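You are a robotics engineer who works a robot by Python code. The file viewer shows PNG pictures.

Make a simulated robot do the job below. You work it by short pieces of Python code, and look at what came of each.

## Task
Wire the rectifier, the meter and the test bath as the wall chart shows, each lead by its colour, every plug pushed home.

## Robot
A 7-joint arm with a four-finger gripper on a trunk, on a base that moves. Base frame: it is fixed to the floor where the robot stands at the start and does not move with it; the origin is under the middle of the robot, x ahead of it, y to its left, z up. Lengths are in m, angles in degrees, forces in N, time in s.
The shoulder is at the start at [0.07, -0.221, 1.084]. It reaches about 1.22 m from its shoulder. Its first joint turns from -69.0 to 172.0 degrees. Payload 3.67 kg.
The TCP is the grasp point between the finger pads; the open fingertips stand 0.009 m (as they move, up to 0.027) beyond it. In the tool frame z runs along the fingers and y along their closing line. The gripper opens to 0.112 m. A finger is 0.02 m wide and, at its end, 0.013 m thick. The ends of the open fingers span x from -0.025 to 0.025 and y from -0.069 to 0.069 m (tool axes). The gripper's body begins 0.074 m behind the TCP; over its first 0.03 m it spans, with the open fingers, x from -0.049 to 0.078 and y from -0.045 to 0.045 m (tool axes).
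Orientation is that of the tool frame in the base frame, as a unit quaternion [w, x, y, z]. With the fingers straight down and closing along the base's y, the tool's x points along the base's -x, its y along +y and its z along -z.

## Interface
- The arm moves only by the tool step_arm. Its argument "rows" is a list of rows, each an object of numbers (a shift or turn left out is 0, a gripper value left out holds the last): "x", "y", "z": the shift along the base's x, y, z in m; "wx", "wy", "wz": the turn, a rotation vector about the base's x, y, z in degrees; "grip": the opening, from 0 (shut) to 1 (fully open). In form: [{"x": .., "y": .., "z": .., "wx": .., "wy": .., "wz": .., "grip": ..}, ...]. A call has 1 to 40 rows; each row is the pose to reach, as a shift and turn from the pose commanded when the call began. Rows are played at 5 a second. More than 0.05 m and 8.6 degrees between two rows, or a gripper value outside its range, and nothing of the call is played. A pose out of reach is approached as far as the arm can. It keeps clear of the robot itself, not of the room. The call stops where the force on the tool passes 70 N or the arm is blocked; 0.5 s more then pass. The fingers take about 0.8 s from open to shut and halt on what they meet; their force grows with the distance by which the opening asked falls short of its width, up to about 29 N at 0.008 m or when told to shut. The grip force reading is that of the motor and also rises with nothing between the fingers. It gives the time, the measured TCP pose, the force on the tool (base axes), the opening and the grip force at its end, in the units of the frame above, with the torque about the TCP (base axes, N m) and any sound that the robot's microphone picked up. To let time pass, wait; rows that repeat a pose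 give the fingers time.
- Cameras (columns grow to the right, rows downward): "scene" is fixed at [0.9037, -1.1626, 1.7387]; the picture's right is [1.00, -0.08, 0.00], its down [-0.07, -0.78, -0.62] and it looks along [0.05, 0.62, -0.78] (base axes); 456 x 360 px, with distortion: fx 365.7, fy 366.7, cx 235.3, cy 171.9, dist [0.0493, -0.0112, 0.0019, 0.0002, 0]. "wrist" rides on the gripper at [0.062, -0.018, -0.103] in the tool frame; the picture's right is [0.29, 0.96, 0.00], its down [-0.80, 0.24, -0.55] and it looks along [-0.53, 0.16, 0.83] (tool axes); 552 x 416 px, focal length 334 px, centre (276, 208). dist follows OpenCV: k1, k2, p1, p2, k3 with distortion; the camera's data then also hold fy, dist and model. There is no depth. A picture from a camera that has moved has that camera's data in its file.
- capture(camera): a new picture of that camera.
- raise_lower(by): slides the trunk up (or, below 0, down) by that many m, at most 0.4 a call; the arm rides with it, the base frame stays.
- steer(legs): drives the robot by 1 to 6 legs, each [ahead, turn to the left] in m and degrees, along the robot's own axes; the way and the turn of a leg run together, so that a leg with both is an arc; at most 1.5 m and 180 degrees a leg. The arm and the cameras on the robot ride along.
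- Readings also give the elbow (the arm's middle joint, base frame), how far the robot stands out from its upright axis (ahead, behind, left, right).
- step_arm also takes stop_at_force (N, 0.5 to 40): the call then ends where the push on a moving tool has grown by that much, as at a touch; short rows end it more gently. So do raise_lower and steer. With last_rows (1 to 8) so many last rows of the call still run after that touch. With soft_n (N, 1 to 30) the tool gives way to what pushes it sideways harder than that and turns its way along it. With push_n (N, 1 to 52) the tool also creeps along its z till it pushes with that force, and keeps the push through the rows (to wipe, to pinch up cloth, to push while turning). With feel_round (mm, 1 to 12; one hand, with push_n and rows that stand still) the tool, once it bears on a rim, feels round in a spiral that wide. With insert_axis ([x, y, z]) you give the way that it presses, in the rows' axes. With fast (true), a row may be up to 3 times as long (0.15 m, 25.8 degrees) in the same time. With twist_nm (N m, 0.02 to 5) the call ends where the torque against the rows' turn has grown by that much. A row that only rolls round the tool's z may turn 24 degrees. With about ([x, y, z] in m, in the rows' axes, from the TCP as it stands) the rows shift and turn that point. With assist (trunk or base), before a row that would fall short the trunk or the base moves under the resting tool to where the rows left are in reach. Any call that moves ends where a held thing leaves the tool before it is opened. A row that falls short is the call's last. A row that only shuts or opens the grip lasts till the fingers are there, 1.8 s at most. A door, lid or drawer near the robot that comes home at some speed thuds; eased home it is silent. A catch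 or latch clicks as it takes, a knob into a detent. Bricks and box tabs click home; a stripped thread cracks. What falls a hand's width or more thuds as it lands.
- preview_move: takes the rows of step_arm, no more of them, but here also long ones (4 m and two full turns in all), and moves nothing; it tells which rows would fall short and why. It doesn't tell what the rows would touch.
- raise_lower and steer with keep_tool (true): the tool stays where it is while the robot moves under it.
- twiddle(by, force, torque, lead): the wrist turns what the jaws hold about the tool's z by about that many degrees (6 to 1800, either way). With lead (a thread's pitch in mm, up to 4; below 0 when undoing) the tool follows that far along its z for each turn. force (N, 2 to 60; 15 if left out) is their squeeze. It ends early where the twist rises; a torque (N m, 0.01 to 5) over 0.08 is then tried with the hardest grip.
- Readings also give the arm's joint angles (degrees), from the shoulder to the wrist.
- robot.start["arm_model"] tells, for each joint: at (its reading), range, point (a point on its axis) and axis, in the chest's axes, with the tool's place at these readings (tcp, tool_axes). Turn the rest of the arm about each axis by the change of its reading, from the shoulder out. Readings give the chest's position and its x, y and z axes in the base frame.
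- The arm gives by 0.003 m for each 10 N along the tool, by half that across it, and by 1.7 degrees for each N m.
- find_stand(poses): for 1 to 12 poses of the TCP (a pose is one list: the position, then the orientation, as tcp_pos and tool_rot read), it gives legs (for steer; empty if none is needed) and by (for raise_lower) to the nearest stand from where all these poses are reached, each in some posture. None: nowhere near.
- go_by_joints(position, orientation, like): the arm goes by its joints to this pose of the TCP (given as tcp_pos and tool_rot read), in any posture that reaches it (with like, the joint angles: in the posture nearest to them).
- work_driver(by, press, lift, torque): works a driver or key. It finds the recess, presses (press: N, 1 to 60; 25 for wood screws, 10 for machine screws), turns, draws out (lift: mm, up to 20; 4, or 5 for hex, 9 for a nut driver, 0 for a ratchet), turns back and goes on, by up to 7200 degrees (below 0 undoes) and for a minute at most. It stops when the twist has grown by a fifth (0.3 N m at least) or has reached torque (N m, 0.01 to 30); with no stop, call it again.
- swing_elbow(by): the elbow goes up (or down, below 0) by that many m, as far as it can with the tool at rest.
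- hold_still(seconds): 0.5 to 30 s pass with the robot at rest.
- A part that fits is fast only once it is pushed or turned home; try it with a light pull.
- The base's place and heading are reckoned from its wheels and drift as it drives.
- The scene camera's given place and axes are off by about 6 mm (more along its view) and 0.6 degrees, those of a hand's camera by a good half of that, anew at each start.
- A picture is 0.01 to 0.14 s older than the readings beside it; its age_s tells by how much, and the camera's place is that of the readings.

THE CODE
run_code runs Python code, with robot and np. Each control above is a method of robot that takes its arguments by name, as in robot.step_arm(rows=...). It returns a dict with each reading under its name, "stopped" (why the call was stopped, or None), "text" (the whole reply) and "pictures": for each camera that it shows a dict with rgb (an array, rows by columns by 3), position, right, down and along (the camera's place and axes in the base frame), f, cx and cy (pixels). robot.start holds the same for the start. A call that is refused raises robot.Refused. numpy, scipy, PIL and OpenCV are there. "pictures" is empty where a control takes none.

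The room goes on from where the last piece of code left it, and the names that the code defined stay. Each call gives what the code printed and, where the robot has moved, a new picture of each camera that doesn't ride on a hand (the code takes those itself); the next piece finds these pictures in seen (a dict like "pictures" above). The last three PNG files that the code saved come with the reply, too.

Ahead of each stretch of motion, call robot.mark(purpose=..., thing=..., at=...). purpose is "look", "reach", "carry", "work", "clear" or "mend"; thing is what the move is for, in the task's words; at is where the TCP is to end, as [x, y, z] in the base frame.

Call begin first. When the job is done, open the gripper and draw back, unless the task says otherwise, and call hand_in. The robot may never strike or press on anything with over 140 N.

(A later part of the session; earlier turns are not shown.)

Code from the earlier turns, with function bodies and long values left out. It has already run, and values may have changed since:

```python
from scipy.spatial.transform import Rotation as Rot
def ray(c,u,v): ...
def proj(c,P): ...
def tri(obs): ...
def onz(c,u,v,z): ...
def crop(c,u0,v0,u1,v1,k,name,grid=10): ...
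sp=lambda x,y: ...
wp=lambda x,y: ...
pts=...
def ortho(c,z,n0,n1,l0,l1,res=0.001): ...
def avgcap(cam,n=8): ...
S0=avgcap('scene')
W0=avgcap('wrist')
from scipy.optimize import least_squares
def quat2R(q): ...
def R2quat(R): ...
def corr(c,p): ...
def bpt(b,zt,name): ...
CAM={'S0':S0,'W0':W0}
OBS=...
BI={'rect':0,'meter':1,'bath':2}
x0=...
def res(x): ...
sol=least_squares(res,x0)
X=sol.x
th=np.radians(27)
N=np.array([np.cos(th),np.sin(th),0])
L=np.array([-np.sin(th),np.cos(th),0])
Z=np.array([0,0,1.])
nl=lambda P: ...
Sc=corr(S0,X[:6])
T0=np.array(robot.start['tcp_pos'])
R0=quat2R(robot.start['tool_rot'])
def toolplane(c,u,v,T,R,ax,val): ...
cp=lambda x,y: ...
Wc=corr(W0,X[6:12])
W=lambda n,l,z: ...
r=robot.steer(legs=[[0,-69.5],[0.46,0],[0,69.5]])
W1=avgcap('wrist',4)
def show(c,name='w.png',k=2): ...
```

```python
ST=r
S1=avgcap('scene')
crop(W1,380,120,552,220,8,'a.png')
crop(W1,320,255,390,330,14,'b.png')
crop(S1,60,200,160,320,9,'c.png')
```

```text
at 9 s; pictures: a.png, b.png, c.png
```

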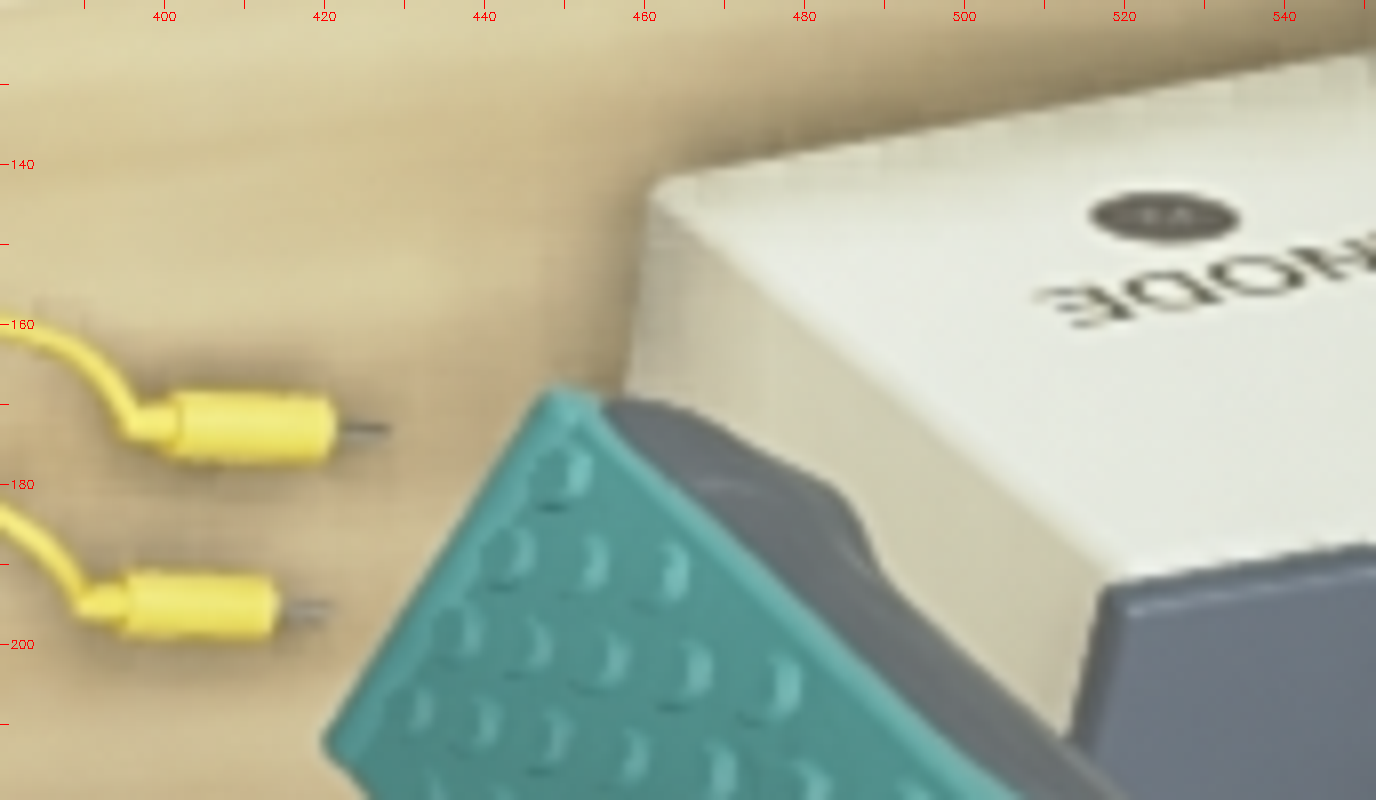

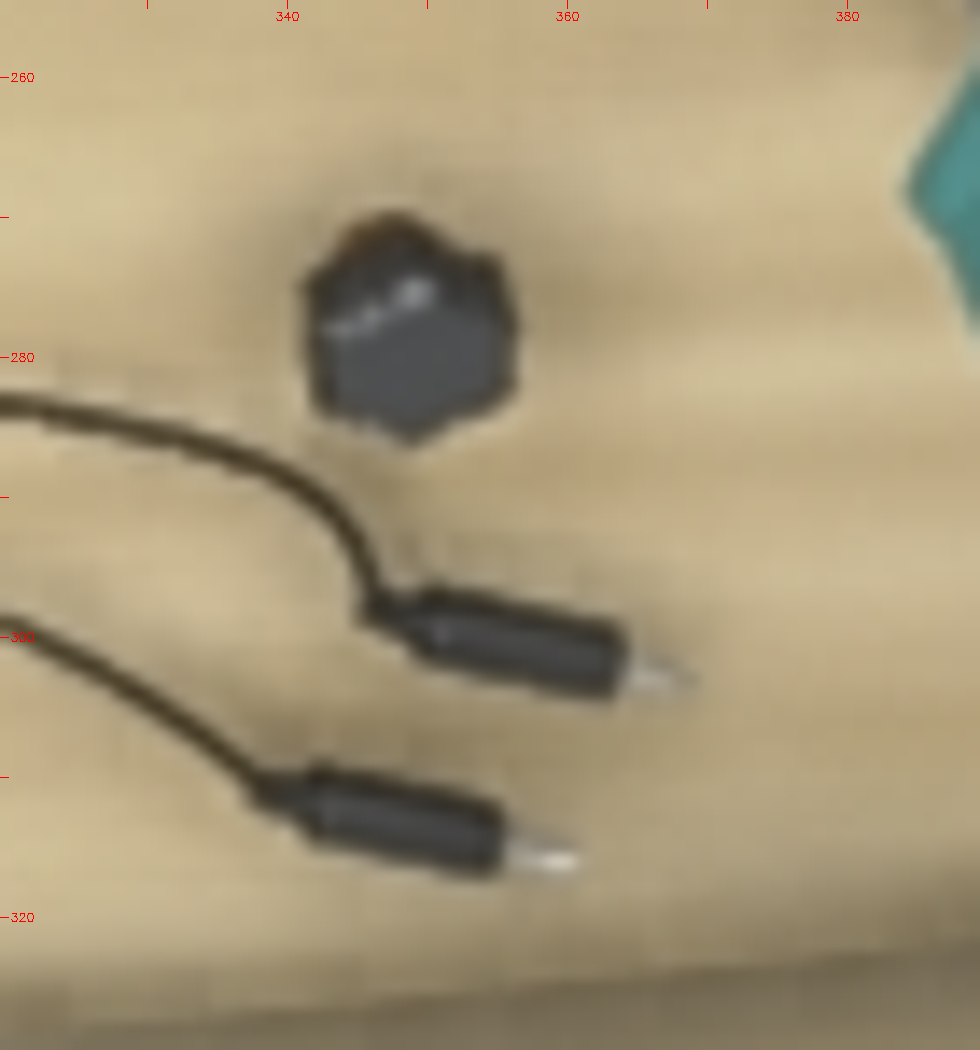

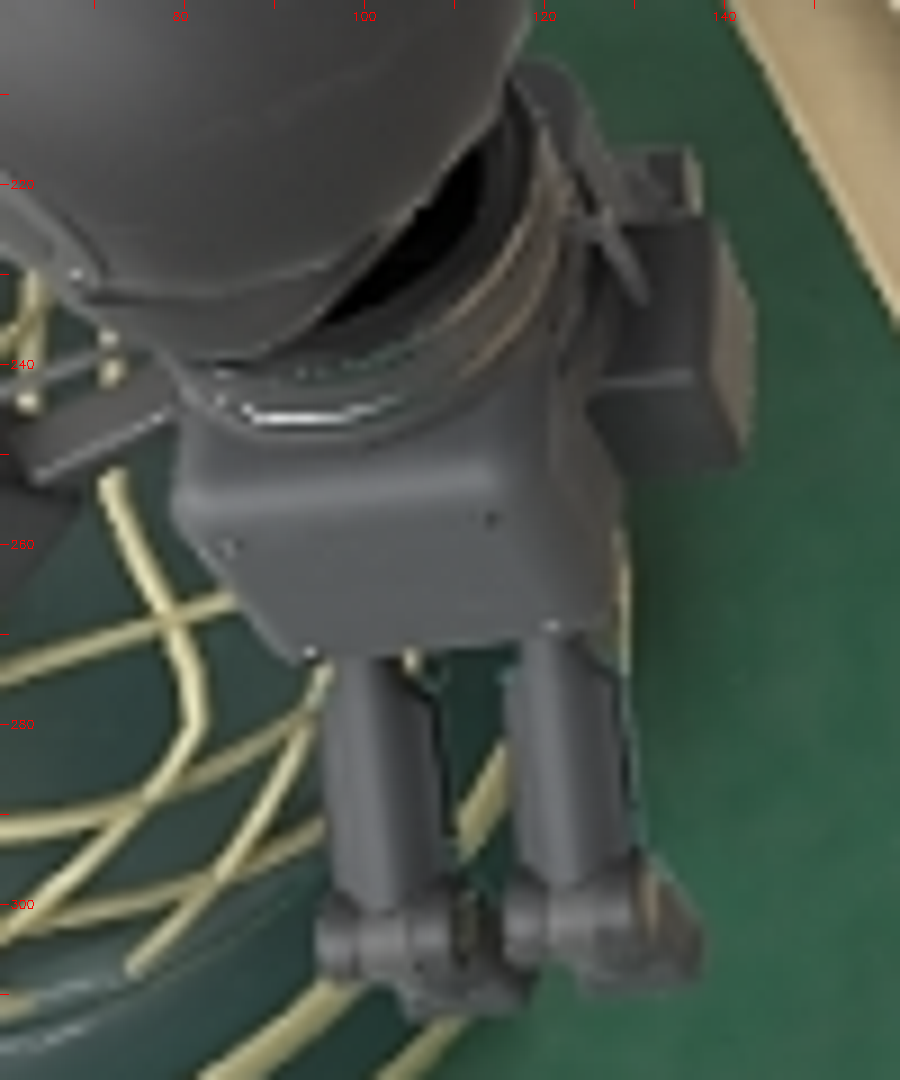

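```python
CAM['W1']=W1
OBS+=[('W1','bath','bFR',460.6,142.0),('W1','bath','sR',525.1,146.5),('W1','bath','lFR',519.3,195.5)]
FP={'y1':[('W1',411.3,173.0),('S0',194.6,232.7),('W0',126.6,204.2)],'y2':[('W1',404.75,195.25),('S0',207.3,228.3)],
'k1':[('W1',356.9,300.45),('S0',286.5,212.3)],'k2':[('W1',348.65,313.3),('S0',299.5,211.2)],'knob2':[('W1',349.1,280.8),('S0',270.3,225.5)],'white':[('W1',234.3,237.2),('S0',271.5,303.5)]}
def moved(c,p):
    c=dict(c); R=Rot.from_rotvec([0,0,p[2]]).as_matrix(); o=np.array([.17,-.43,0])
    c['position']=R@(np.array(c['position'])-o)+o+[p[0],p[1],0]
    for k in ('right','down','along'): c[k]=R@np.array(c[k])
    return c
def cams(x):
    cs={}
    for k,c in CAM.items():
        c=corr(c,x[:6] if k[0]=='S' else x[6:12])
        if k[0]=='S' or k=='W0': c=moved(c,x[37:40])
        cs[k]=c
    return cs
EXTRA=[]
def fit():
    global X,CS,FPP
    names=list(FP)
    base=np.r_[X[:40],np.zeros(max(0,40-len(X)))]
    cs=cams(base)
    x0=np.r_[base,np.ravel([tri([(cs[c],u,v) for c,u,v in FP[k]])[0] for k in names])]
    def res(x):
        cs=cams(x)
        r=[proj(cs[c],bpt(x[13+8*BI[b]:21+8*BI[b]],x[12],n))-[u,v] for c,b,n,u,v in OBS]
        e=[]
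        for i,k in enumerate(names):
            P=x[40+3*i:43+3*i]
            r+=[proj(cs[c],P)-[u,v] for c,u,v in FP[k]]
            if k[0] in 'ykr' and k[1] in '12': e.append((P[2]-x[12]-.0065)/.0005)
        return np.r_[np.ravel(r)/0.6,e,[f(x) for f in EXTRA],x[:3]/[.004,.004,.008],x[3:6]/np.radians(.45),x[6:9]/.0025,x[9:12]/np.radians(.3),x[37:39]/.01,x[39]/.02]
    sol=least_squares(res,x0,loss='soft_l1',f_scale=2); X=sol.x; CS=cams(X)
    FPP={k:X[40+3*i:43+3*i] for i,k in enumerate(names)}
    sd=np.sqrt(np.diag(np.linalg.inv(sol.jac.T@sol.jac)))
    print('scene',X[:3],np.degrees(X[3:6]),'wrist',X[6:9],np.degrees(X[9:12]),'zt %.4f+-%.4f'%(X[12],sd[12]),'drift',X[37:39],np.degrees(X[39]),'rms',np.std(sol.fun),'max',np.abs(sol.fun).max(),np.abs(sol.fun).argmax()//2)
def report():
    for b,i in BI.items():
        bb=X[13+8*i:21+8*i]; print(b,bb,np.degrees(bb[2]))
        print('   ',*[(n,nl(bpt(bb,X[12],n)).round(4).tolist()) for n in ['tFL','tFR','tBL','tBR','sL','sR']])
    for k,P in FPP.items(): print(k,P,nl(P))
fit(); report()
zp=X[12]+.0065
for k,q in {'y1':[(428.25,173.1),(421.25,173.1),(401.4,172.8),(396.1,172.6)],'y2':[(420.9,195.7),(414,195.5),(395.5,195),(390.25,195.1)],'k1':[(369.1,303.1),(363.9,302),(349.9,298.9),(346.1,297.9)],'k2':[(360.9,316),(355.4,314.7),(341.9,311.9),(338.2,310.9)]}.items():
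    P=np.array([onz(CS['W1'],u,v,zp) for u,v in q]); d=P[0]-P[3]
    print(k,np.linalg.norm(np.diff(P,axis=0),axis=1),np.degrees(np.arctan2(d[1],d[0])))
for q in ([(793,346),(780,327),(740,317),(660,306),(580,300),(520,305),(485,321),(475,343),(485,366),(520,377),(570,375),(640,361),(700,355),(745,361),(770,375),(781,391)],[(693,597),(688,583),(665,571),(600,562),(520,551),(450,530),(380,507),(320,494),(285,495),(265,511),(273,532),(320,552),(400,566),(500,573),(580,582),(640,598),(677,623)]):
    P=np.array([onz(CS['W1'],u/2-.25,v/2-.25,X[12]+.002) for u,v in q]); print(np.linalg.norm(np.diff(P,axis=0),axis=1).sum()); print(np.array([nl(p)[:2] for p in P]).T.round(3))
print('edge',nl(onz(CS['W1'],200,138.5,X[12])),nl(onz(CS['W1'],500,100,X[12])),'upstand',nl(onz(CS['W1'],355,325.5,X[12])))
```

```text
scene [-0.0026 -0.0015 -0.012 ] [-0.7558  0.0558 -0.5524] wrist [-0.0002  0.0002  0.0015] [-0.2759  0.195   0.1062] zt 0.7885+-0.0052 drift [ 0.0031 -0.0082] 0.38585854257543495 rms 0.7977714649644622 max 4.17032774176865 0
rect [ 0.5841 -0.2599  0.4969  0.1961  0.1677  0.1372  0.05    0.0444] 28.468622307080047
    ('tFL', [0.3999, -0.3988, 0.9257]) ('tFR', [0.405, -0.5948, 0.9257]) ('tBL', [0.5676, -0.3945, 0.9257]) ('tBR', [0.5726, -0.5905, 0.9257]) ('sL', [0.4012, -0.4468, 0.833]) ('sR', [0.4037, -0.5468, 0.833])
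meter [ 0.8415 -0.2864  0.4916  0.1668  0.1502  0.1227  0.0429  0.0469] 28.167309304008693
    ('tFL', [0.6181, -0.5538, 0.9112]) ('tFR', [0.6215, -0.7206, 0.9112]) ('tBL', [0.7683, -0.5508, 0.9112]) ('tBR', [0.7717, -0.7175, 0.9112]) ('sL', [0.6189, -0.5943, 0.8354]) ('sR', [0.6207, -0.6801, 0.8354])
bath [ 0.7105 -0.5079  0.5319  0.2326  0.1551  0.1446  0.0548  0.0435] 30.473497650341113
    ('tFL', [0.3955, -0.659, 0.9331]) ('tFR', [0.4095, -0.8912, 0.9331]) ('tBL', [0.5502, -0.6496, 0.9331]) ('tBR', [0.5643, -0.8818, 0.9331]) ('sL', [0.3992, -0.7204, 0.832]) ('sR', [0.4058, -0.8297, 0.832])
y1 [ 0.8323 -0.6521  0.795 ] [ 0.4455 -0.9589  0.795 ]
y2 [ 0.8695 -0.6406  0.795 ] [ 0.4839 -0.9655  0.795 ]
k1 [ 1.1113 -0.6021  0.795 ] [ 0.7168 -1.041   0.795 ]
k2 [ 1.1513 -0.6007  0.795 ] [ 0.7531 -1.0579  0.795 ]
knob2 [ 1.0532 -0.6509  0.8107] [ 0.6429 -1.0581  0.8107]
white [ 1.0283 -0.8707  0.8027] [ 0.5209 -1.2426  0.8027]
y1 [0.0104 0.0297 0.008 ] 107.64178637779334
y2 [0.0108 0.029  0.0081] 107.30533650811958
k1 [0.0112 0.0301 0.0083] 90.7544229107196
k2 [0.0125 0.0297 0.0084] 90.23391052988545
0.5281769805841977
[[ 0.444  0.427  0.415  0.397  0.384  0.382  0.391  0.407  0.428  0.441
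   0.445  0.441  0.442  0.452  0.468  0.484]
 [-0.979 -0.99  -1.019 -1.076 -1.133 -1.176 -1.204 -1.215 -1.211 -1.187
  -1.148 -1.094 -1.049 -1.015 -0.995 -0.986]]
0.8712999372345565
[[ 0.713  0.692  0.672  0.651  0.626  0.59   0.554  0.532  0.529  0.544
   0.569  0.6    0.629  0.652  0.676  0.707  0.75 ]
 [-1.061 -1.065 -1.086 -1.146 -1.218 -1.277 -1.331 -1.379 -1.409 -1.433
  -1.436 -1.402 -1.334 -1.242 -1.168 -1.113 -1.078]]
edge [ 0.3498 -1.2566  0.7885] [ 0.3549 -0.8482  0.7885] upstand [ 0.804  -1.0447  0.7885]
at 9 s; pictures: none, as the robot has not moved
```

```python
def Rtool(yaw,pitch=0,roll=0):
    # plug direction (tool -x) has this yaw; pitch>0 leans the fingers forward; roll>0 leans the wrist to the left
    R=np.array([[-1,0,0],[0,1,0],[0,0,-1.]])
    return Rot.from_euler('z',yaw,degrees=True).as_matrix()@Rot.from_euler('x',-roll,degrees=True).as_matrix()@Rot.from_euler('y',-pitch,degrees=True).as_matrix()@R
def pose(): return np.array(ST['tcp_pos']),quat2R(ST['tool_rot'])
def brief(r): 
    print({k:r[k] for k in ('stopped','time_s','tcp_pos','tool_rot','force','moment','gripper_width','finger_force','joint angles','elbow')}, 'nl',nl(np.array(r['tcp_pos'])))
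    ex=[l for l in r['text'].split('\n') if l.split(':')[0] not in robot.start]
    if ex: print(ex)
GRIP=1.0
def plan(wps,step=0.04,astep=7.5,smooth=True):
    # wps: list of (pos,R,grip or None); corners are rounded, speed eases in and out
    p0,R0_=pose(); K=[(p0,R0_,GRIP)]
    for p,R,g in wps: K.append((np.array(p,float),K[-1][1] if R is None else R,K[-1][2] if g is None else g))
    D=[]
    for (pa,Ra,ga),(pb,Rb,gb) in zip(K[:-1],K[1:]):
        rv=Rot.from_matrix(Rb@Ra.T).as_rotvec()
        m=max(2,int(np.ceil(20*max(np.linalg.norm(pb-pa)/step,np.degrees(np.linalg.norm(rv))/astep))))
        for t in np.arange(1,m+1)/m:
            R=Rot.from_rotvec(rv*t).as_matrix()@Ra
            D.append(np.r_[pa+(pb-pa)*t-p0,np.degrees(Rot.from_matrix(R@R0_.T).as_rotvec()),ga+(gb-ga)*t])
    D=np.array([np.r_[np.zeros(6),GRIP]]+D); M=len(D)
    if smooth: D=np.array([D[i-min(i,M-1-i,20):i+min(i,M-1-i,20)+1].mean(0) for i in range(M)])
    n=int(np.ceil(M/20))
    w=np.ones(n) if n<3 else np.r_[.35,.7,np.ones(n-2),.7,.35]
    ts=np.cumsum(w)/w.sum()*(M-1)
    return [dict(zip(('x','y','z','wx','wy','wz','grip'),[float(np.interp(t,np.arange(M),D[:,j])) for j in range(6)]+[float(np.clip(np.interp(t,np.arange(M),D[:,6]),0,1))])) for t in ts]
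def run(rows,**kw):
    global ST,GRIP
    r=robot.step_arm(rows=rows,**kw); ST=r
    for q in rows:
        if 'grip' in q: GRIP=q['grip']
    brief(r); return r
def go(wps,step=0.04,astep=7.5,smooth=True,**kw):
    rows=plan(wps,step,astep,smooth)
    if all(abs(q['grip']-GRIP)<1e-6 for q in rows):
        for q in rows: q.pop('grip')
    return run(rows,**kw)
POSE={}
def snap(name,n=4):
    c=avgcap('wrist',n); CAM[name]=c; POSE[name]=pose(); CS[name]=corr(c,X[6:12]); return c
dirv=lambda yaw:np.array([np.cos(np.radians(yaw)),np.sin(np.radians(yaw)),0])
g=FPP['k1']-0.018*dirv(90.5); g[2]=0.875
wps=[(g+[-.02,-.015,.06],Rtool(90.5),0.29),(g,None,None)]
print(robot.preview_move(rows=plan(wps))['text'])
robot.mark(purpose='reach',thing='first plug of the black lead',at=[float(g[0]),float(g[1]),0.816])
go(wps)
show(snap('W2'))
```

```text
every row is in reach
{'stopped': None, 'time_s': 12.7, 'tcp_pos': [1.1117, -0.6192, 0.8759], 'tool_rot': [0.0, 0.709, -0.705, -0.001], 'force': [0.1, 0.6, 0.6], 'moment': [0.01, 0.0, 0.01], 'gripper_width': 0.0327, 'finger_force': 0.1, 'joint angles': [123.7, 4.4, 6.8, 69.3, -9.9, -55.2, -82.4], 'elbow': [0.7002, -0.6682, 1.3402]} nl [ 0.7094 -1.0564  0.8759]
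["joints allow a turn about the tool's z of: [210.0, -110.0]"]
at 13 s; pictures: scene, w.png
```

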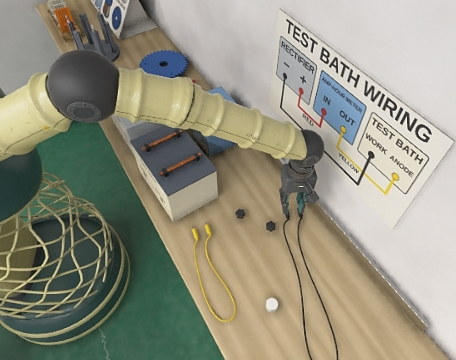

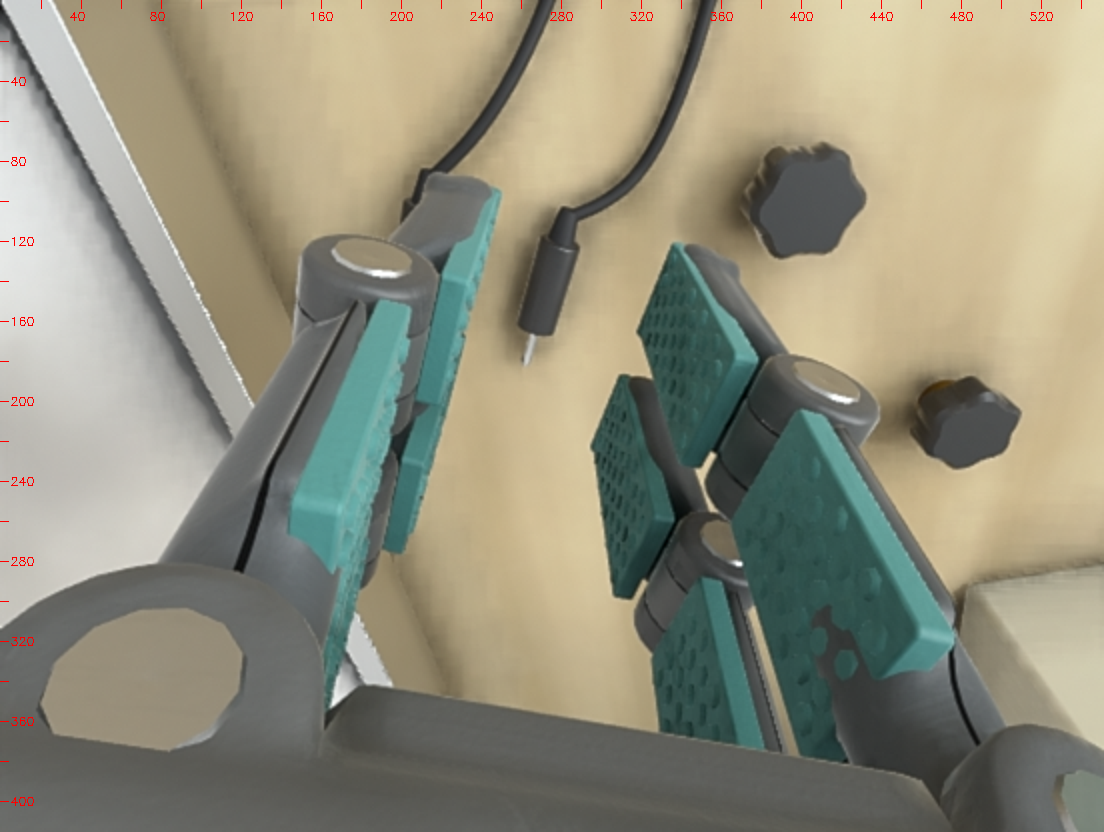

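```python
crop(CAM['W2'],180,80,400,310,5,'a.png')
FP['k1'].append(('W2',274.3,142.0)); FP['knob2'].append(('W2',405.3,102.0))
FP['knob1']=[('W2',485.3,213.0),('S0',239.8,212.6)]
OBS.append(('W2','bath','bBR',481,292.5))
fit(); report()
T2,R2=POSE['W2']; c=CS['W2']
for p in [(500,190),(405,552),(445,272),(422,460)]: print('padL',toolplane(c,p[0]/2-.5,p[1]/2-.5,T2,R2,1,-.01635))
for p in [(673,243),(637,330),(742,360),(683,465),(620,375),(591,445),(657,518),(615,597)]: print('padR',toolplane(c,p[0]/2-.5,p[1]/2-.5,T2,R2,1,.01635))
for p in [(500,190),(673,243),(742,360),(468,280)]: print('rear edge',toolplane(c,p[0]/2-.5,p[1]/2-.5,T2,R2,0,.025))
for p in [(591,445),(615,597),(405,552)]: print('front edge',toolplane(c,p[0]/2-.5,p[1]/2-.5,T2,R2,0,-.025))
S2=avgcap('scene'); crop(S2,260,130,340,240,9,'c.png')
```

```text
scene [-0.0011  0.0004 -0.013 ] [-0.7648  0.0087 -0.3192] wrist [-0.0001  0.0011  0.0016] [-0.0819  0.1426  0.161 ] zt 0.7872+-0.0033 drift [ 0.0033 -0.0062] 0.36439663270987616 rms 0.8901178032739117 max 3.991984289814544 0
rect [ 0.5845 -0.2576  0.4947  0.1968  0.168   0.1374  0.0502  0.0444] 28.343576458859523
    ('tFL', [0.4016, -0.3965, 0.9246]) ('tFR', [0.4062, -0.5932, 0.9246]) ('tBL', [0.5695, -0.3925, 0.9246]) ('tBR', [0.5742, -0.5893, 0.9246]) ('sL', [0.4027, -0.4447, 0.8316]) ('sR', [0.405, -0.545, 0.8316])
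meter [ 0.8426 -0.2844  0.4867  0.1676  0.15    0.1221  0.043   0.0459] 27.885914378281857
    ('tFL', [0.6204, -0.5522, 0.9093]) ('tFR', [0.623, -0.7198, 0.9093]) ('tBL', [0.7703, -0.5499, 0.9093]) ('tBR', [0.7729, -0.7175, 0.9093]) ('sL', [0.621, -0.5929, 0.8331]) ('sR', [0.6223, -0.679, 0.8331])
bath [ 0.7108 -0.5063  0.5321  0.2329  0.1565  0.1444  0.0549  0.0431] 30.485010822018797
    ('tFL', [0.3964, -0.6576, 0.9316]) ('tFR', [0.4105, -0.8901, 0.9316]) ('tBL', [0.5526, -0.6481, 0.9316]) ('tBR', [0.5668, -0.8806, 0.9316]) ('sL', [0.4001, -0.7191, 0.8303]) ('sR', [0.4068, -0.8286, 0.8303])
y1 [ 0.8323 -0.6515  0.7937] [ 0.4458 -0.9583  0.7937]
y2 [ 0.8695 -0.6405  0.7937] [ 0.4839 -0.9654  0.7937]
k1 [ 1.1078 -0.6062  0.794 ] [ 0.7118 -1.0431  0.794 ]
k2 [ 1.1511 -0.6016  0.7937] [ 0.7525 -1.0586  0.7937]
knob2 [ 1.053  -0.6519  0.8097] [ 0.6422 -1.0589  0.8097]
white [ 1.0275 -0.8714  0.8022] [ 0.5199 -1.2429  0.8022]
knob1 [ 0.9685 -0.604   0.8056] [ 0.5888 -0.9778  0.8056]
padL [-0.0048 -0.0163  0.1344]
padL [ 0.3485 -0.0163 -0.3779]
padL [ 0.071  -0.0163 -0.1277]
padL [ 0.1286 -0.0163 -0.1877]
padR [0.0264 0.0163 0.0198]
padR [0.0075 0.0163 0.0203]
padR [ 0.0288  0.0163 -0.0295]
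padR [ 0.0107  0.0163 -0.0282]
padR [-0.0029  0.0163  0.0193]
padR [-0.022   0.0163  0.0197]
padR [ 0.0007  0.0163 -0.0285]
padR [-0.0175  0.0163 -0.028 ]
rear edge [ 0.025  -0.0169  0.0258]
rear edge [0.025  0.0178 0.025 ]
rear edge [ 0.025   0.0204 -0.0208]
rear edge [ 0.025  -0.0183 -0.0192]
front edge [-0.025   0.0176  0.0241]
front edge [-0.025   0.0196 -0.0209]
front edge [-0.025  -0.0179 -0.0204]
at 13 s; pictures: a.png, c.png
```

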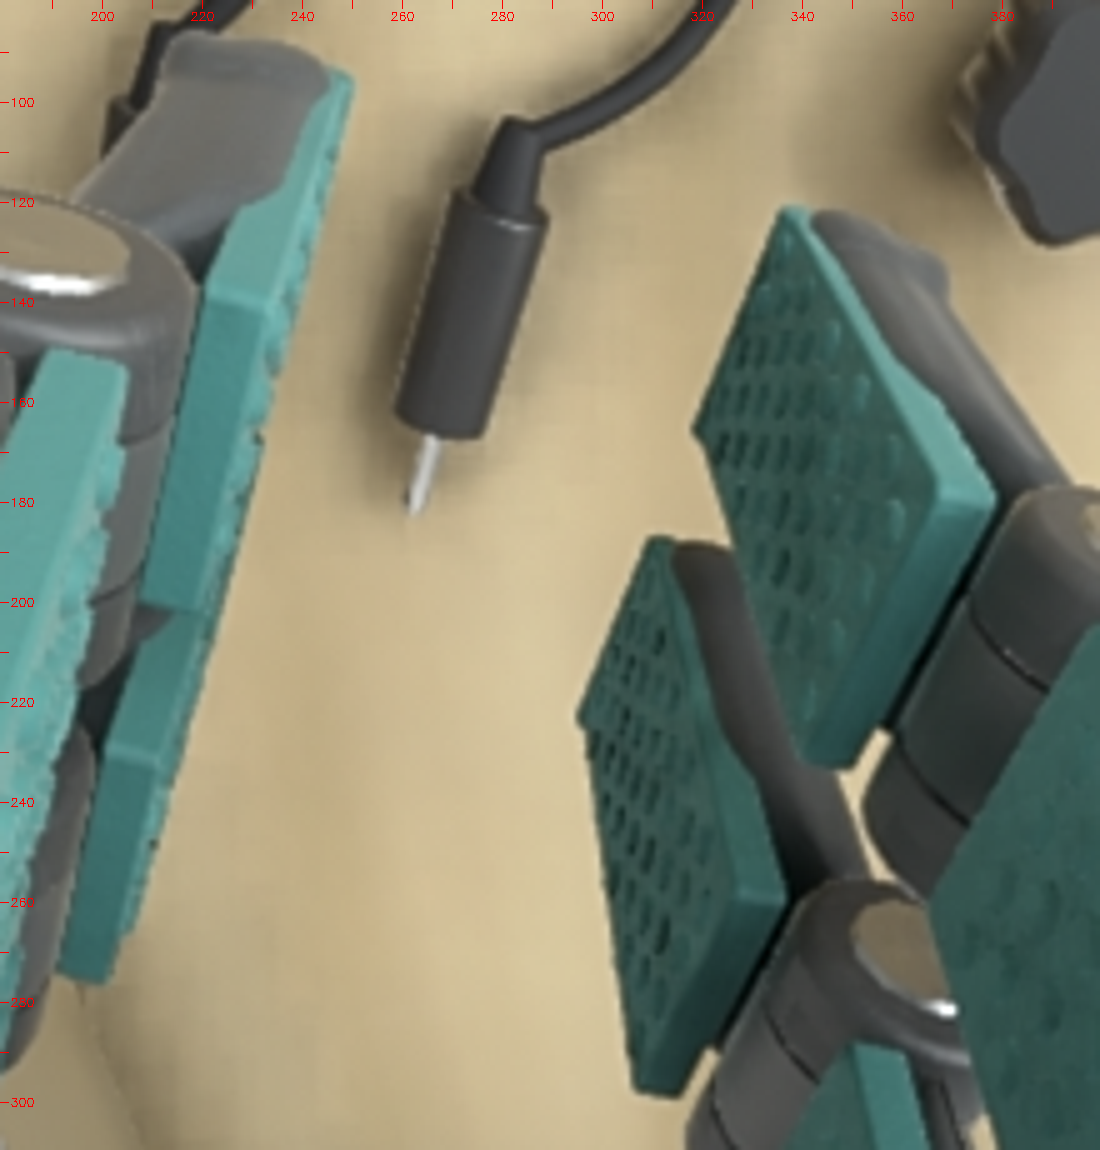

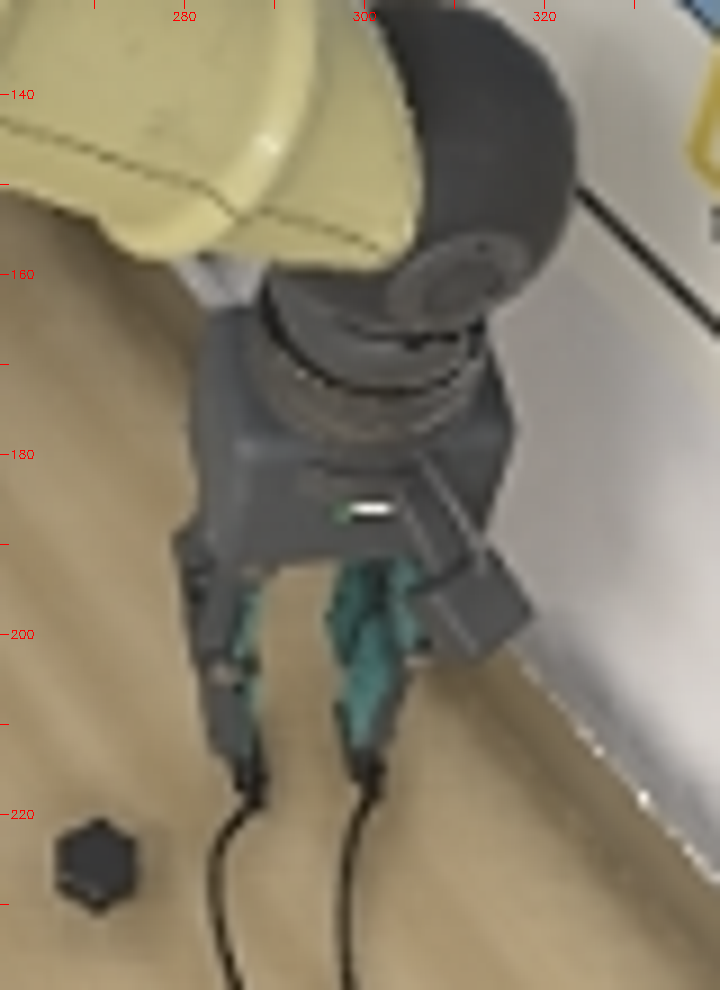

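```python
FP['k1'][-1]=('W2',273.3,142.6); fit()
c=CS['W2']; zt=X[12]
tl=lambda P:R2.T@(P-T2)
for nme,p,z in [('tip',(262.1,181.9),.006),('front',(267.7,162.7),.006),('rear',(279.3,121.1),.006),('joint',(283.2,107),.006),('bl',(269.6,119.5),.006),('br',(289.3,123.5),.006)]+[('cord',q,.002) for q in [(295,103),(305,98),(315,89),(325,77),(335,58)]]+[('knob',(372,100),.02),('k2',(210,100),.006)]:
    P=onz(c,*p,zt+z); print(nme,P,tl(P))
for k in FP: print(k,[(cc,(proj(CS[cc],FPP[k])-[u,v]).round(1)) for cc,u,v in FP[k]])
```

```text
scene [-0.0012  0.0003 -0.013 ] [-0.7626  0.0132 -0.3278] wrist [-0.      0.0011  0.0016] [-0.093   0.1463  0.1602] zt 0.7872+-0.0033 drift [ 0.0033 -0.0063] 0.3694385833517342 rms 0.8760180812433243 max 3.996316101312137 0
tip [ 1.1071 -0.5783  0.7932] [-0.0408  0.0042  0.0827]
front [ 1.1075 -0.5921  0.7932] [-0.027   0.004   0.0827]
rear [ 1.1084 -0.619   0.7932] [-0.0001  0.0032  0.0827]
joint [ 1.1087 -0.6272  0.7932] [0.0081 0.0029 0.0826]
bl [ 1.1139 -0.6183  0.7932] [-0.0008 -0.0023  0.0827]
br [ 1.1025 -0.6193  0.7932] [0.0001 0.009  0.0827]
cord [ 1.1026 -0.6301  0.7892] [0.011  0.0091 0.0867]
cord [ 1.0982 -0.6343  0.7892] [0.0152 0.0135 0.0867]
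cord [ 1.0945 -0.6405  0.7892] [0.0213 0.0172 0.0866]
cord [ 1.0916 -0.648   0.7892] [0.0288 0.0201 0.0866]
cord [ 1.0901 -0.6583  0.7892] [0.0391 0.0217 0.0866]
knob [ 1.0684 -0.6475  0.8072] [0.0282 0.0433 0.0687]
k2 [ 1.1481 -0.6193  0.7932] [ 0.0004 -0.0365  0.0826]
y1 [('W1', array([0. , 0.1])), ('S0', array([ 0. , -0.2])), ('W0', array([-0.1, -0.1]))]
y2 [('W1', array([0., 0.])), ('S0', array([0., 0.]))]
k1 [('W1', array([-0.6, -1.3])), ('S0', array([-0.6,  0.9])), ('W2', array([-0.3,  0.2]))]
k2 [('W1', array([ 0.1, -0.1])), ('S0', array([0.2, 0. ]))]
knob2 [('W1', array([-0.5, -0.1])), ('S0', array([-0.1, -0.3])), ('W2', array([-0. ,  0.1]))]
white [('W1', array([0., 0.])), ('S0', array([-0. ,  0.1]))]
knob1 [('W2', array([-0. ,  0.1])), ('S0', array([0.1, 0.8]))]
at 13 s; pictures: none, as the robot has not moved
```

```python
yaw=91.6; d=dirv(yaw); s_=dirv(yaw+90)
g=np.array([1.1078,-0.5918,0])-0.032*d+0.002*s_
go([(g+Z*0.825,Rtool(yaw),0.33)],step=0.025)
go([(g+Z*0.806,Rtool(yaw),None)],step=0.0015,smooth=False,stop_at_force=3)
show(snap('W3'))
```

```text
{'stopped': None, 'time_s': 14.6, 'tcp_pos': [1.1058, -0.6234, 0.8263], 'tool_rot': [0.001, 0.717, -0.697, 0.0], 'force': [0.6, -0.1, -0.1], 'moment': [-0.01, 0.0, -0.02], 'gripper_width': 0.0359, 'finger_force': 0.1, 'joint angles': [120.9, 4.4, 6.2, 70.2, -9.7, -51.4, -84.1], 'elbow': [0.7118, -0.6708, 1.3191]} nl [ 0.7023 -1.0575  0.8263]
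["joints allow a turn about the tool's z of: [220.0, -110.0]"]
{'stopped': "stopped in row 13: the force on the tool changed by as much as was asked; the commanded pose now lies on the row's line, as far along as the tool got", 'time_s': 17.8, 'tcp_pos': [1.1072, -0.6234, 0.8104], 'tool_rot': [0.001, 0.717, -0.697, 0.001], 'force': [0.3, -0.8, 1.2], 'moment': [-0.03, -0.05, 0.01], 'gripper_width': 0.0359, 'finger_force': 0.3, 'joint angles': [119.8, 4.3, 6.2, 70.0, -9.8, -50.4, -83.9], 'elbow': [0.7122, -0.6681, 1.3114]} nl [ 0.7035 -1.0581  0.8104]
["joints allow a turn about the tool's z of: [220.0, -110.0]", "stopped in row 13: the force on the tool changed by as much as was asked; the commanded pose now lies on the row's line, as far along as the tool got"]
at 18 s; pictures: scene, w.png
```

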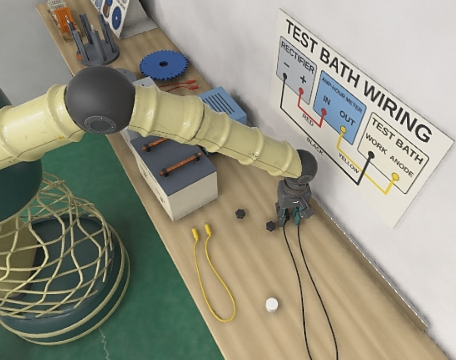

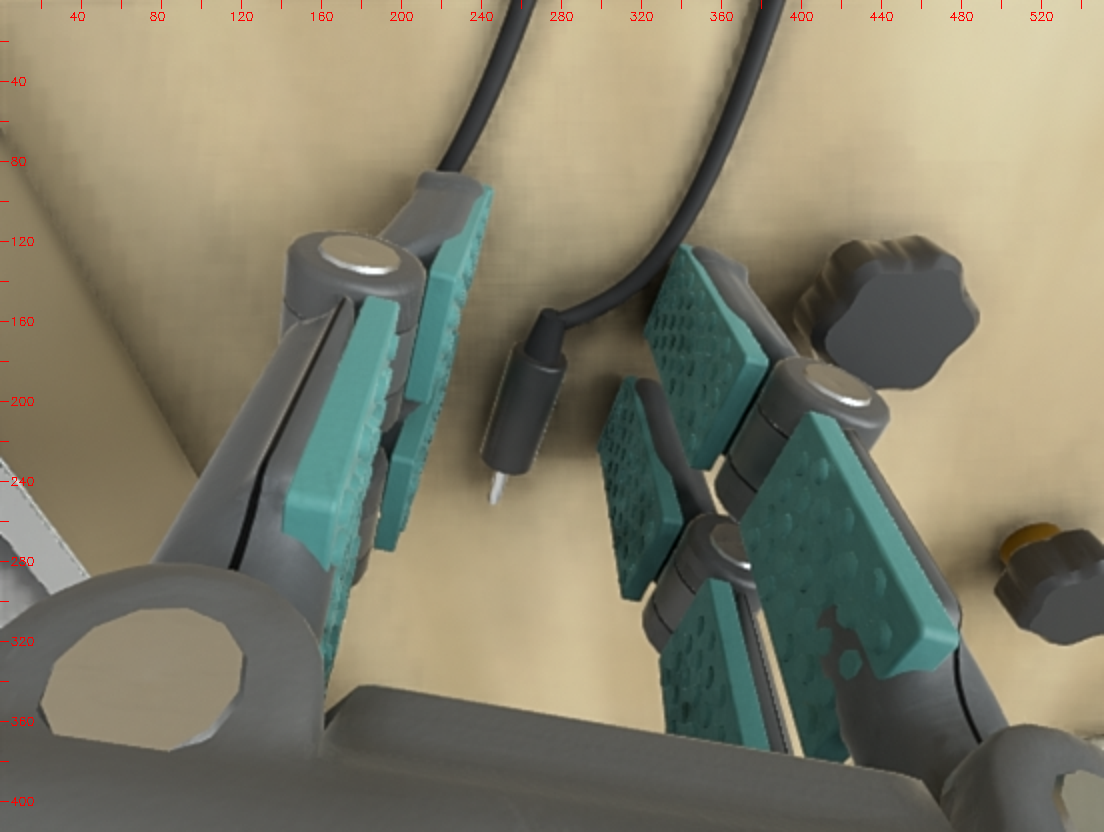

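```python
EXTRA.append(lambda x:(x[12]-0.7840)/0.0007)
FP['k1'].append(('W3',261.2,205.5)); FP['knob2'].append(('W3',450.5,165.5))
FP['k1tip']=[('W1',369.1,303.1),('W2',262.1,181.9),('W3',247,250.5)]
fit(); report()
T3,R3=POSE['W3']; print(R3.T@(FPP['k1']-T3),R3.T@(FPP['k1tip']-T3))
dy=float((R3.T@(FPP['k1']-T3))[1]); sh=R3[:,1]*dy
run([dict(x=sh[0],y=sh[1],z=0.001,grip=0.22),dict(x=sh[0],y=sh[1],z=0.001,grip=0.0),dict(x=sh[0],y=sh[1],z=0.001)])
show(snap('W4'))
```

```text
scene [-0.0016  0.0015 -0.0187] [-0.8851  0.0287 -0.1093] wrist [-0.0026  0.0004  0.0009] [0.1575 0.3236 0.3498] zt 0.7840+-0.0007 drift [ 0.0034 -0.0041] 0.4561947808836351 rms 0.9797337207815863 max 4.25522196599521 39
rect [ 0.5829 -0.2544  0.4933  0.1991  0.1688  0.1384  0.0507  0.0449] 28.262837090700376
    ('tFL', [0.4017, -0.3918, 0.9224]) ('tFR', [0.4061, -0.5908, 0.9224]) ('tBL', [0.5705, -0.388, 0.9224]) ('tBR', [0.5749, -0.5871, 0.9224]) ('sL', [0.4028, -0.4406, 0.8289]) ('sR', [0.405, -0.542, 0.8289])
meter [ 0.8422 -0.2821  0.4841  0.1688  0.1507  0.1227  0.0434  0.0462] 27.735548019370484
    ('tFL', [0.6212, -0.5494, 0.9067]) ('tFR', [0.6234, -0.7181, 0.9067]) ('tBL', [0.7719, -0.5474, 0.9067]) ('tBR', [0.7741, -0.7162, 0.9067]) ('sL', [0.6218, -0.5904, 0.8302]) ('sR', [0.6229, -0.6771, 0.8302])
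bath [ 0.7095 -0.5051  0.5309  0.2332  0.1567  0.1457  0.0549  0.044 ] 30.41569344250906
    ('tFL', [0.3959, -0.6558, 0.9297]) ('tFR', [0.4098, -0.8885, 0.9297]) ('tBL', [0.5524, -0.6464, 0.9297]) ('tBR', [0.5663, -0.8792, 0.9297]) ('sL', [0.3996, -0.7173, 0.828]) ('sR', [0.4062, -0.827, 0.828])
y1 [ 0.8312 -0.6508  0.7904] [ 0.4451 -0.9572  0.7904]
y2 [ 0.8686 -0.6401  0.7905] [ 0.4833 -0.9647  0.7905]
k1 [ 1.1093 -0.6058  0.7907] [ 0.7134 -1.0434  0.7907]
k2 [ 1.1512 -0.602   0.7905] [ 0.7524 -1.059   0.7905]
knob2 [ 1.0532 -0.6526  0.8068] [ 0.6421 -1.0597  0.8068]
white [ 1.0271 -0.8727  0.7981] [ 0.519  -1.2439  0.7981]
knob1 [ 0.9682 -0.6037  0.8031] [ 0.5886 -0.9775  0.8031]
k1tip [ 1.1083 -0.5787  0.7905] [ 0.7248 -1.0188  0.7905]
[-0.0176 -0.0026  0.0197] [-0.0447 -0.0024  0.0198]
{'stopped': None, 'time_s': 18.9, 'tcp_pos': [1.11, -0.6217, 0.8121], 'tool_rot': [0.001, 0.717, -0.697, 0.0], 'force': [0.1, 0.3, 0.3], 'moment': [-0.02, 0.0, -0.01], 'gripper_width': 0.0121, 'finger_force': 28.7, 'joint angles': [119.6, 4.3, 6.2, 69.4, -9.8, -50.9, -84.0], 'elbow': [0.7185, -0.6672, 1.3093]} nl [ 0.7068 -1.0579  0.8121]
['mean force: [-0.02, -0.38, -0.18]', "joints allow a turn about the tool's z of: [230.0, -110.0]"]
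at 19 s; pictures: scene, w.png
```

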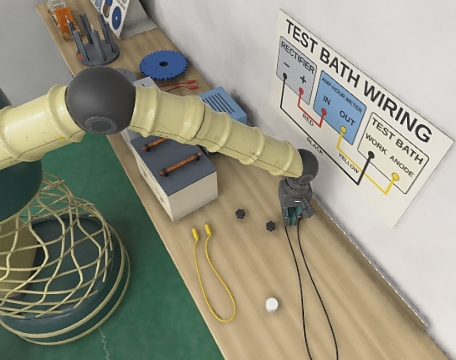

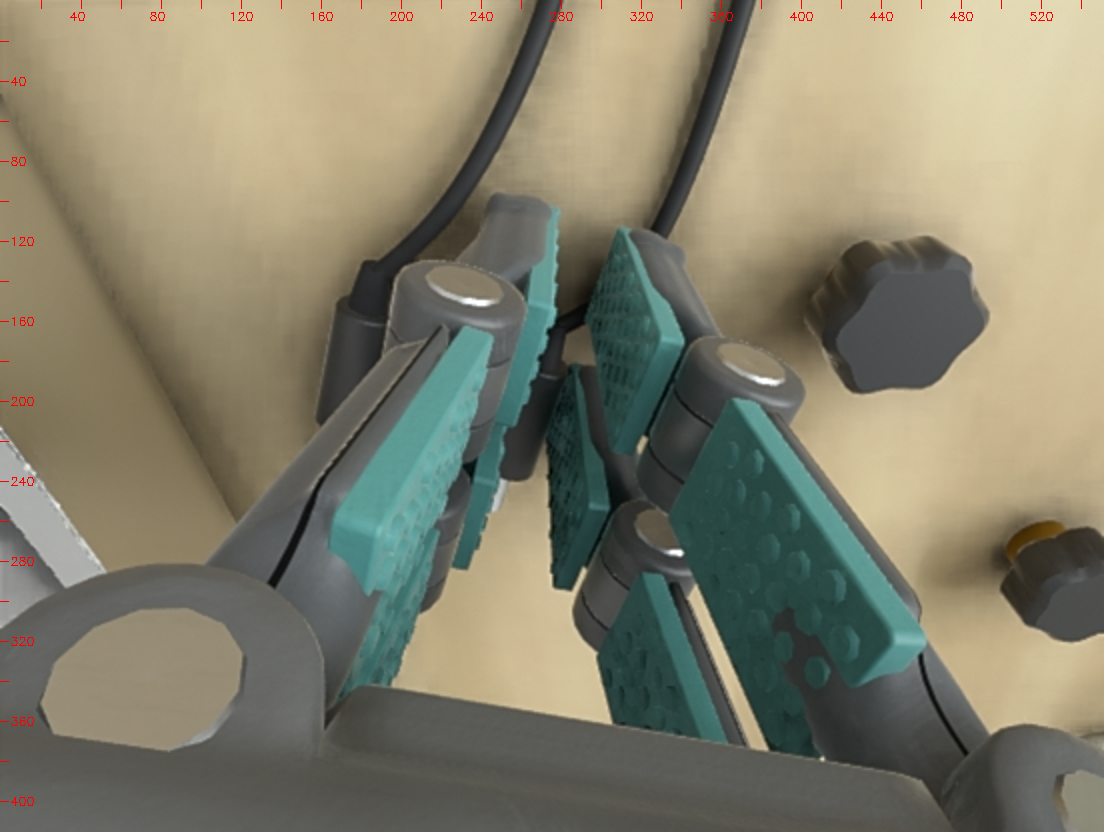

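```python
P,e=tri([(CS['W0'],273.8,222.5),(CS['S0'],141.8,148.3)]); print('rod front',nl(P),e)
P,e=tri([(CS['W0'],296.5,302.5),(CS['S0'],182.3,130.5)]); print('rod back',nl(P),e)
def sock(b,n): 
    bb=X[13+8*BI[b]:21+8*BI[b]]; return bpt(bb,X[12],n),np.degrees(bb[2])
Pw,yw=sock('bath','sL')
pre=Pw-0.085*dirv(yw)+Z*0.045
wps=[(W(.70,-1.035,.90),None,None),(W(.64,-.91,1.13),Rtool(85),None),(W(.34,-.89,1.10),Rtool(55),None),(W(.31,-.74,.93),Rtool(yw),None),(pre,None,None)]
rows=plan(wps,step=.045); print(len(rows),robot.preview_move(rows=rows)['text'])
robot.mark(purpose='carry',thing='black plug to the test bath WORK socket',at=(Pw-0.031*dirv(yw)+Z*.022).tolist())
go(wps,step=.045)
show(snap('W5'))
```

```text
rod front [ 0.4121 -0.7151  0.9459] [0.0007, 0.0007]
rod back [ 0.5455 -0.709   0.9427] [0.001, 0.001]
24 every row is in reach
{'stopped': None, 'time_s': 24.8, 'tcp_pos': [0.609, -0.5025, 0.8722], 'tool_rot': [0.001, -0.266, 0.964, 0.001], 'force': [-0.4, -0.6, -0.4], 'moment': [-0.01, -0.03, 0.04], 'gripper_width': 0.0121, 'finger_force': 29.0, 'joint angles': [152.4, 7.0, 25.8, 142.8, -51.6, -22.4, 41.2], 'elbow': [0.5165, -0.6866, 1.529]} nl [ 0.3145 -0.7242  0.8722]
["joints allow a turn about the tool's z of: [170.0, -240.0]"]
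at 25 s; pictures: scene, w.png
```

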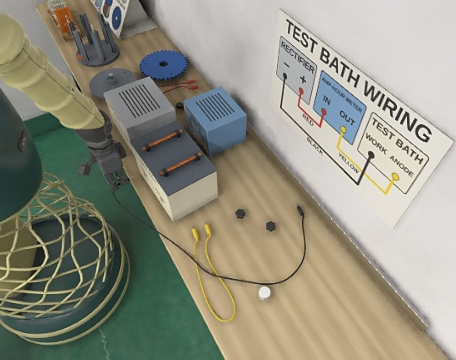

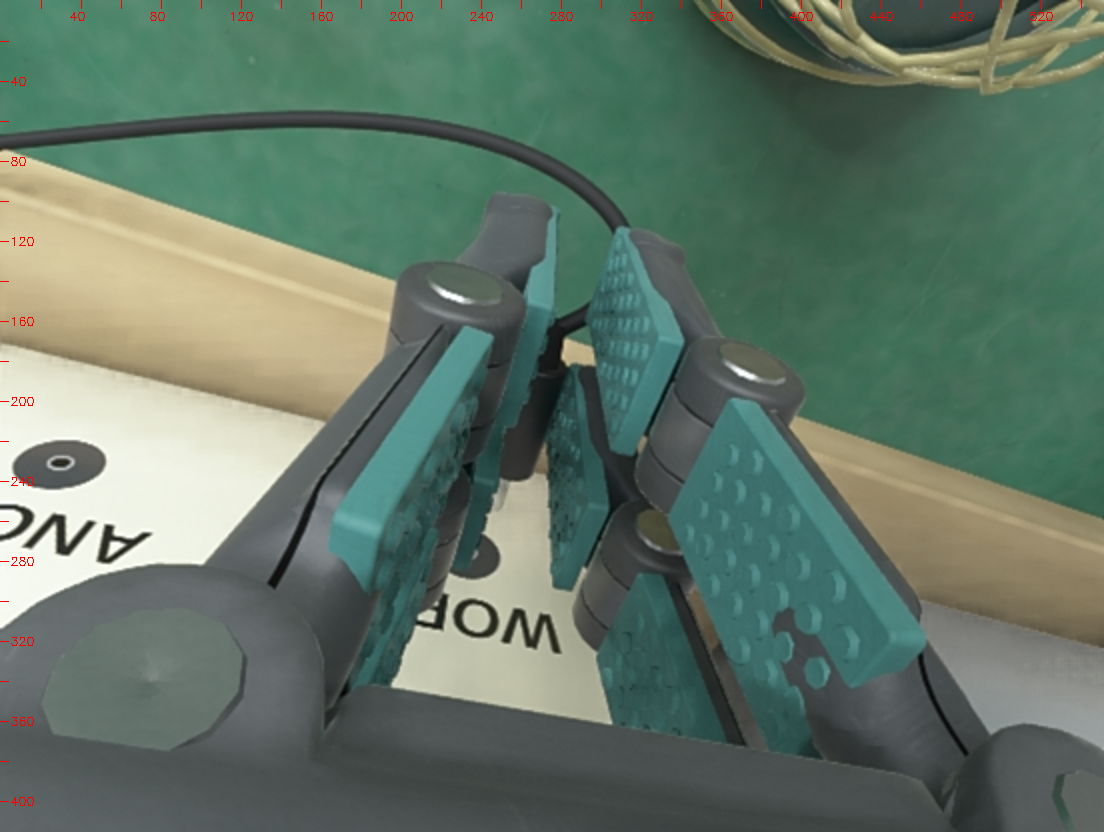

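```python
S5=avgcap('scene'); crop(S5,170,190,330,340,7,'c.png')
crop(CAM['W5'],200,220,290,330,9,'a.png')
crop(CAM['W5'],0,160,180,290,7,'b.png')
print(proj(CS['W5'],sock('bath','sL')[0]),proj(CS['W5'],sock('bath','sR')[0]))
cap0=onz(CS['S0'],271.5,303.5,.80)
cap1=onz(CS['S0'],264.3,291.3,.80); print(nl(cap1),np.linalg.norm(cap1-cap0))
```

```text
[238.855  277.3806] [ 43.3996 236.2866]
[ 0.5206 -1.2087  0.8   ] 0.0352772686853838
at 25 s; pictures: c.png, a.png, b.png
```

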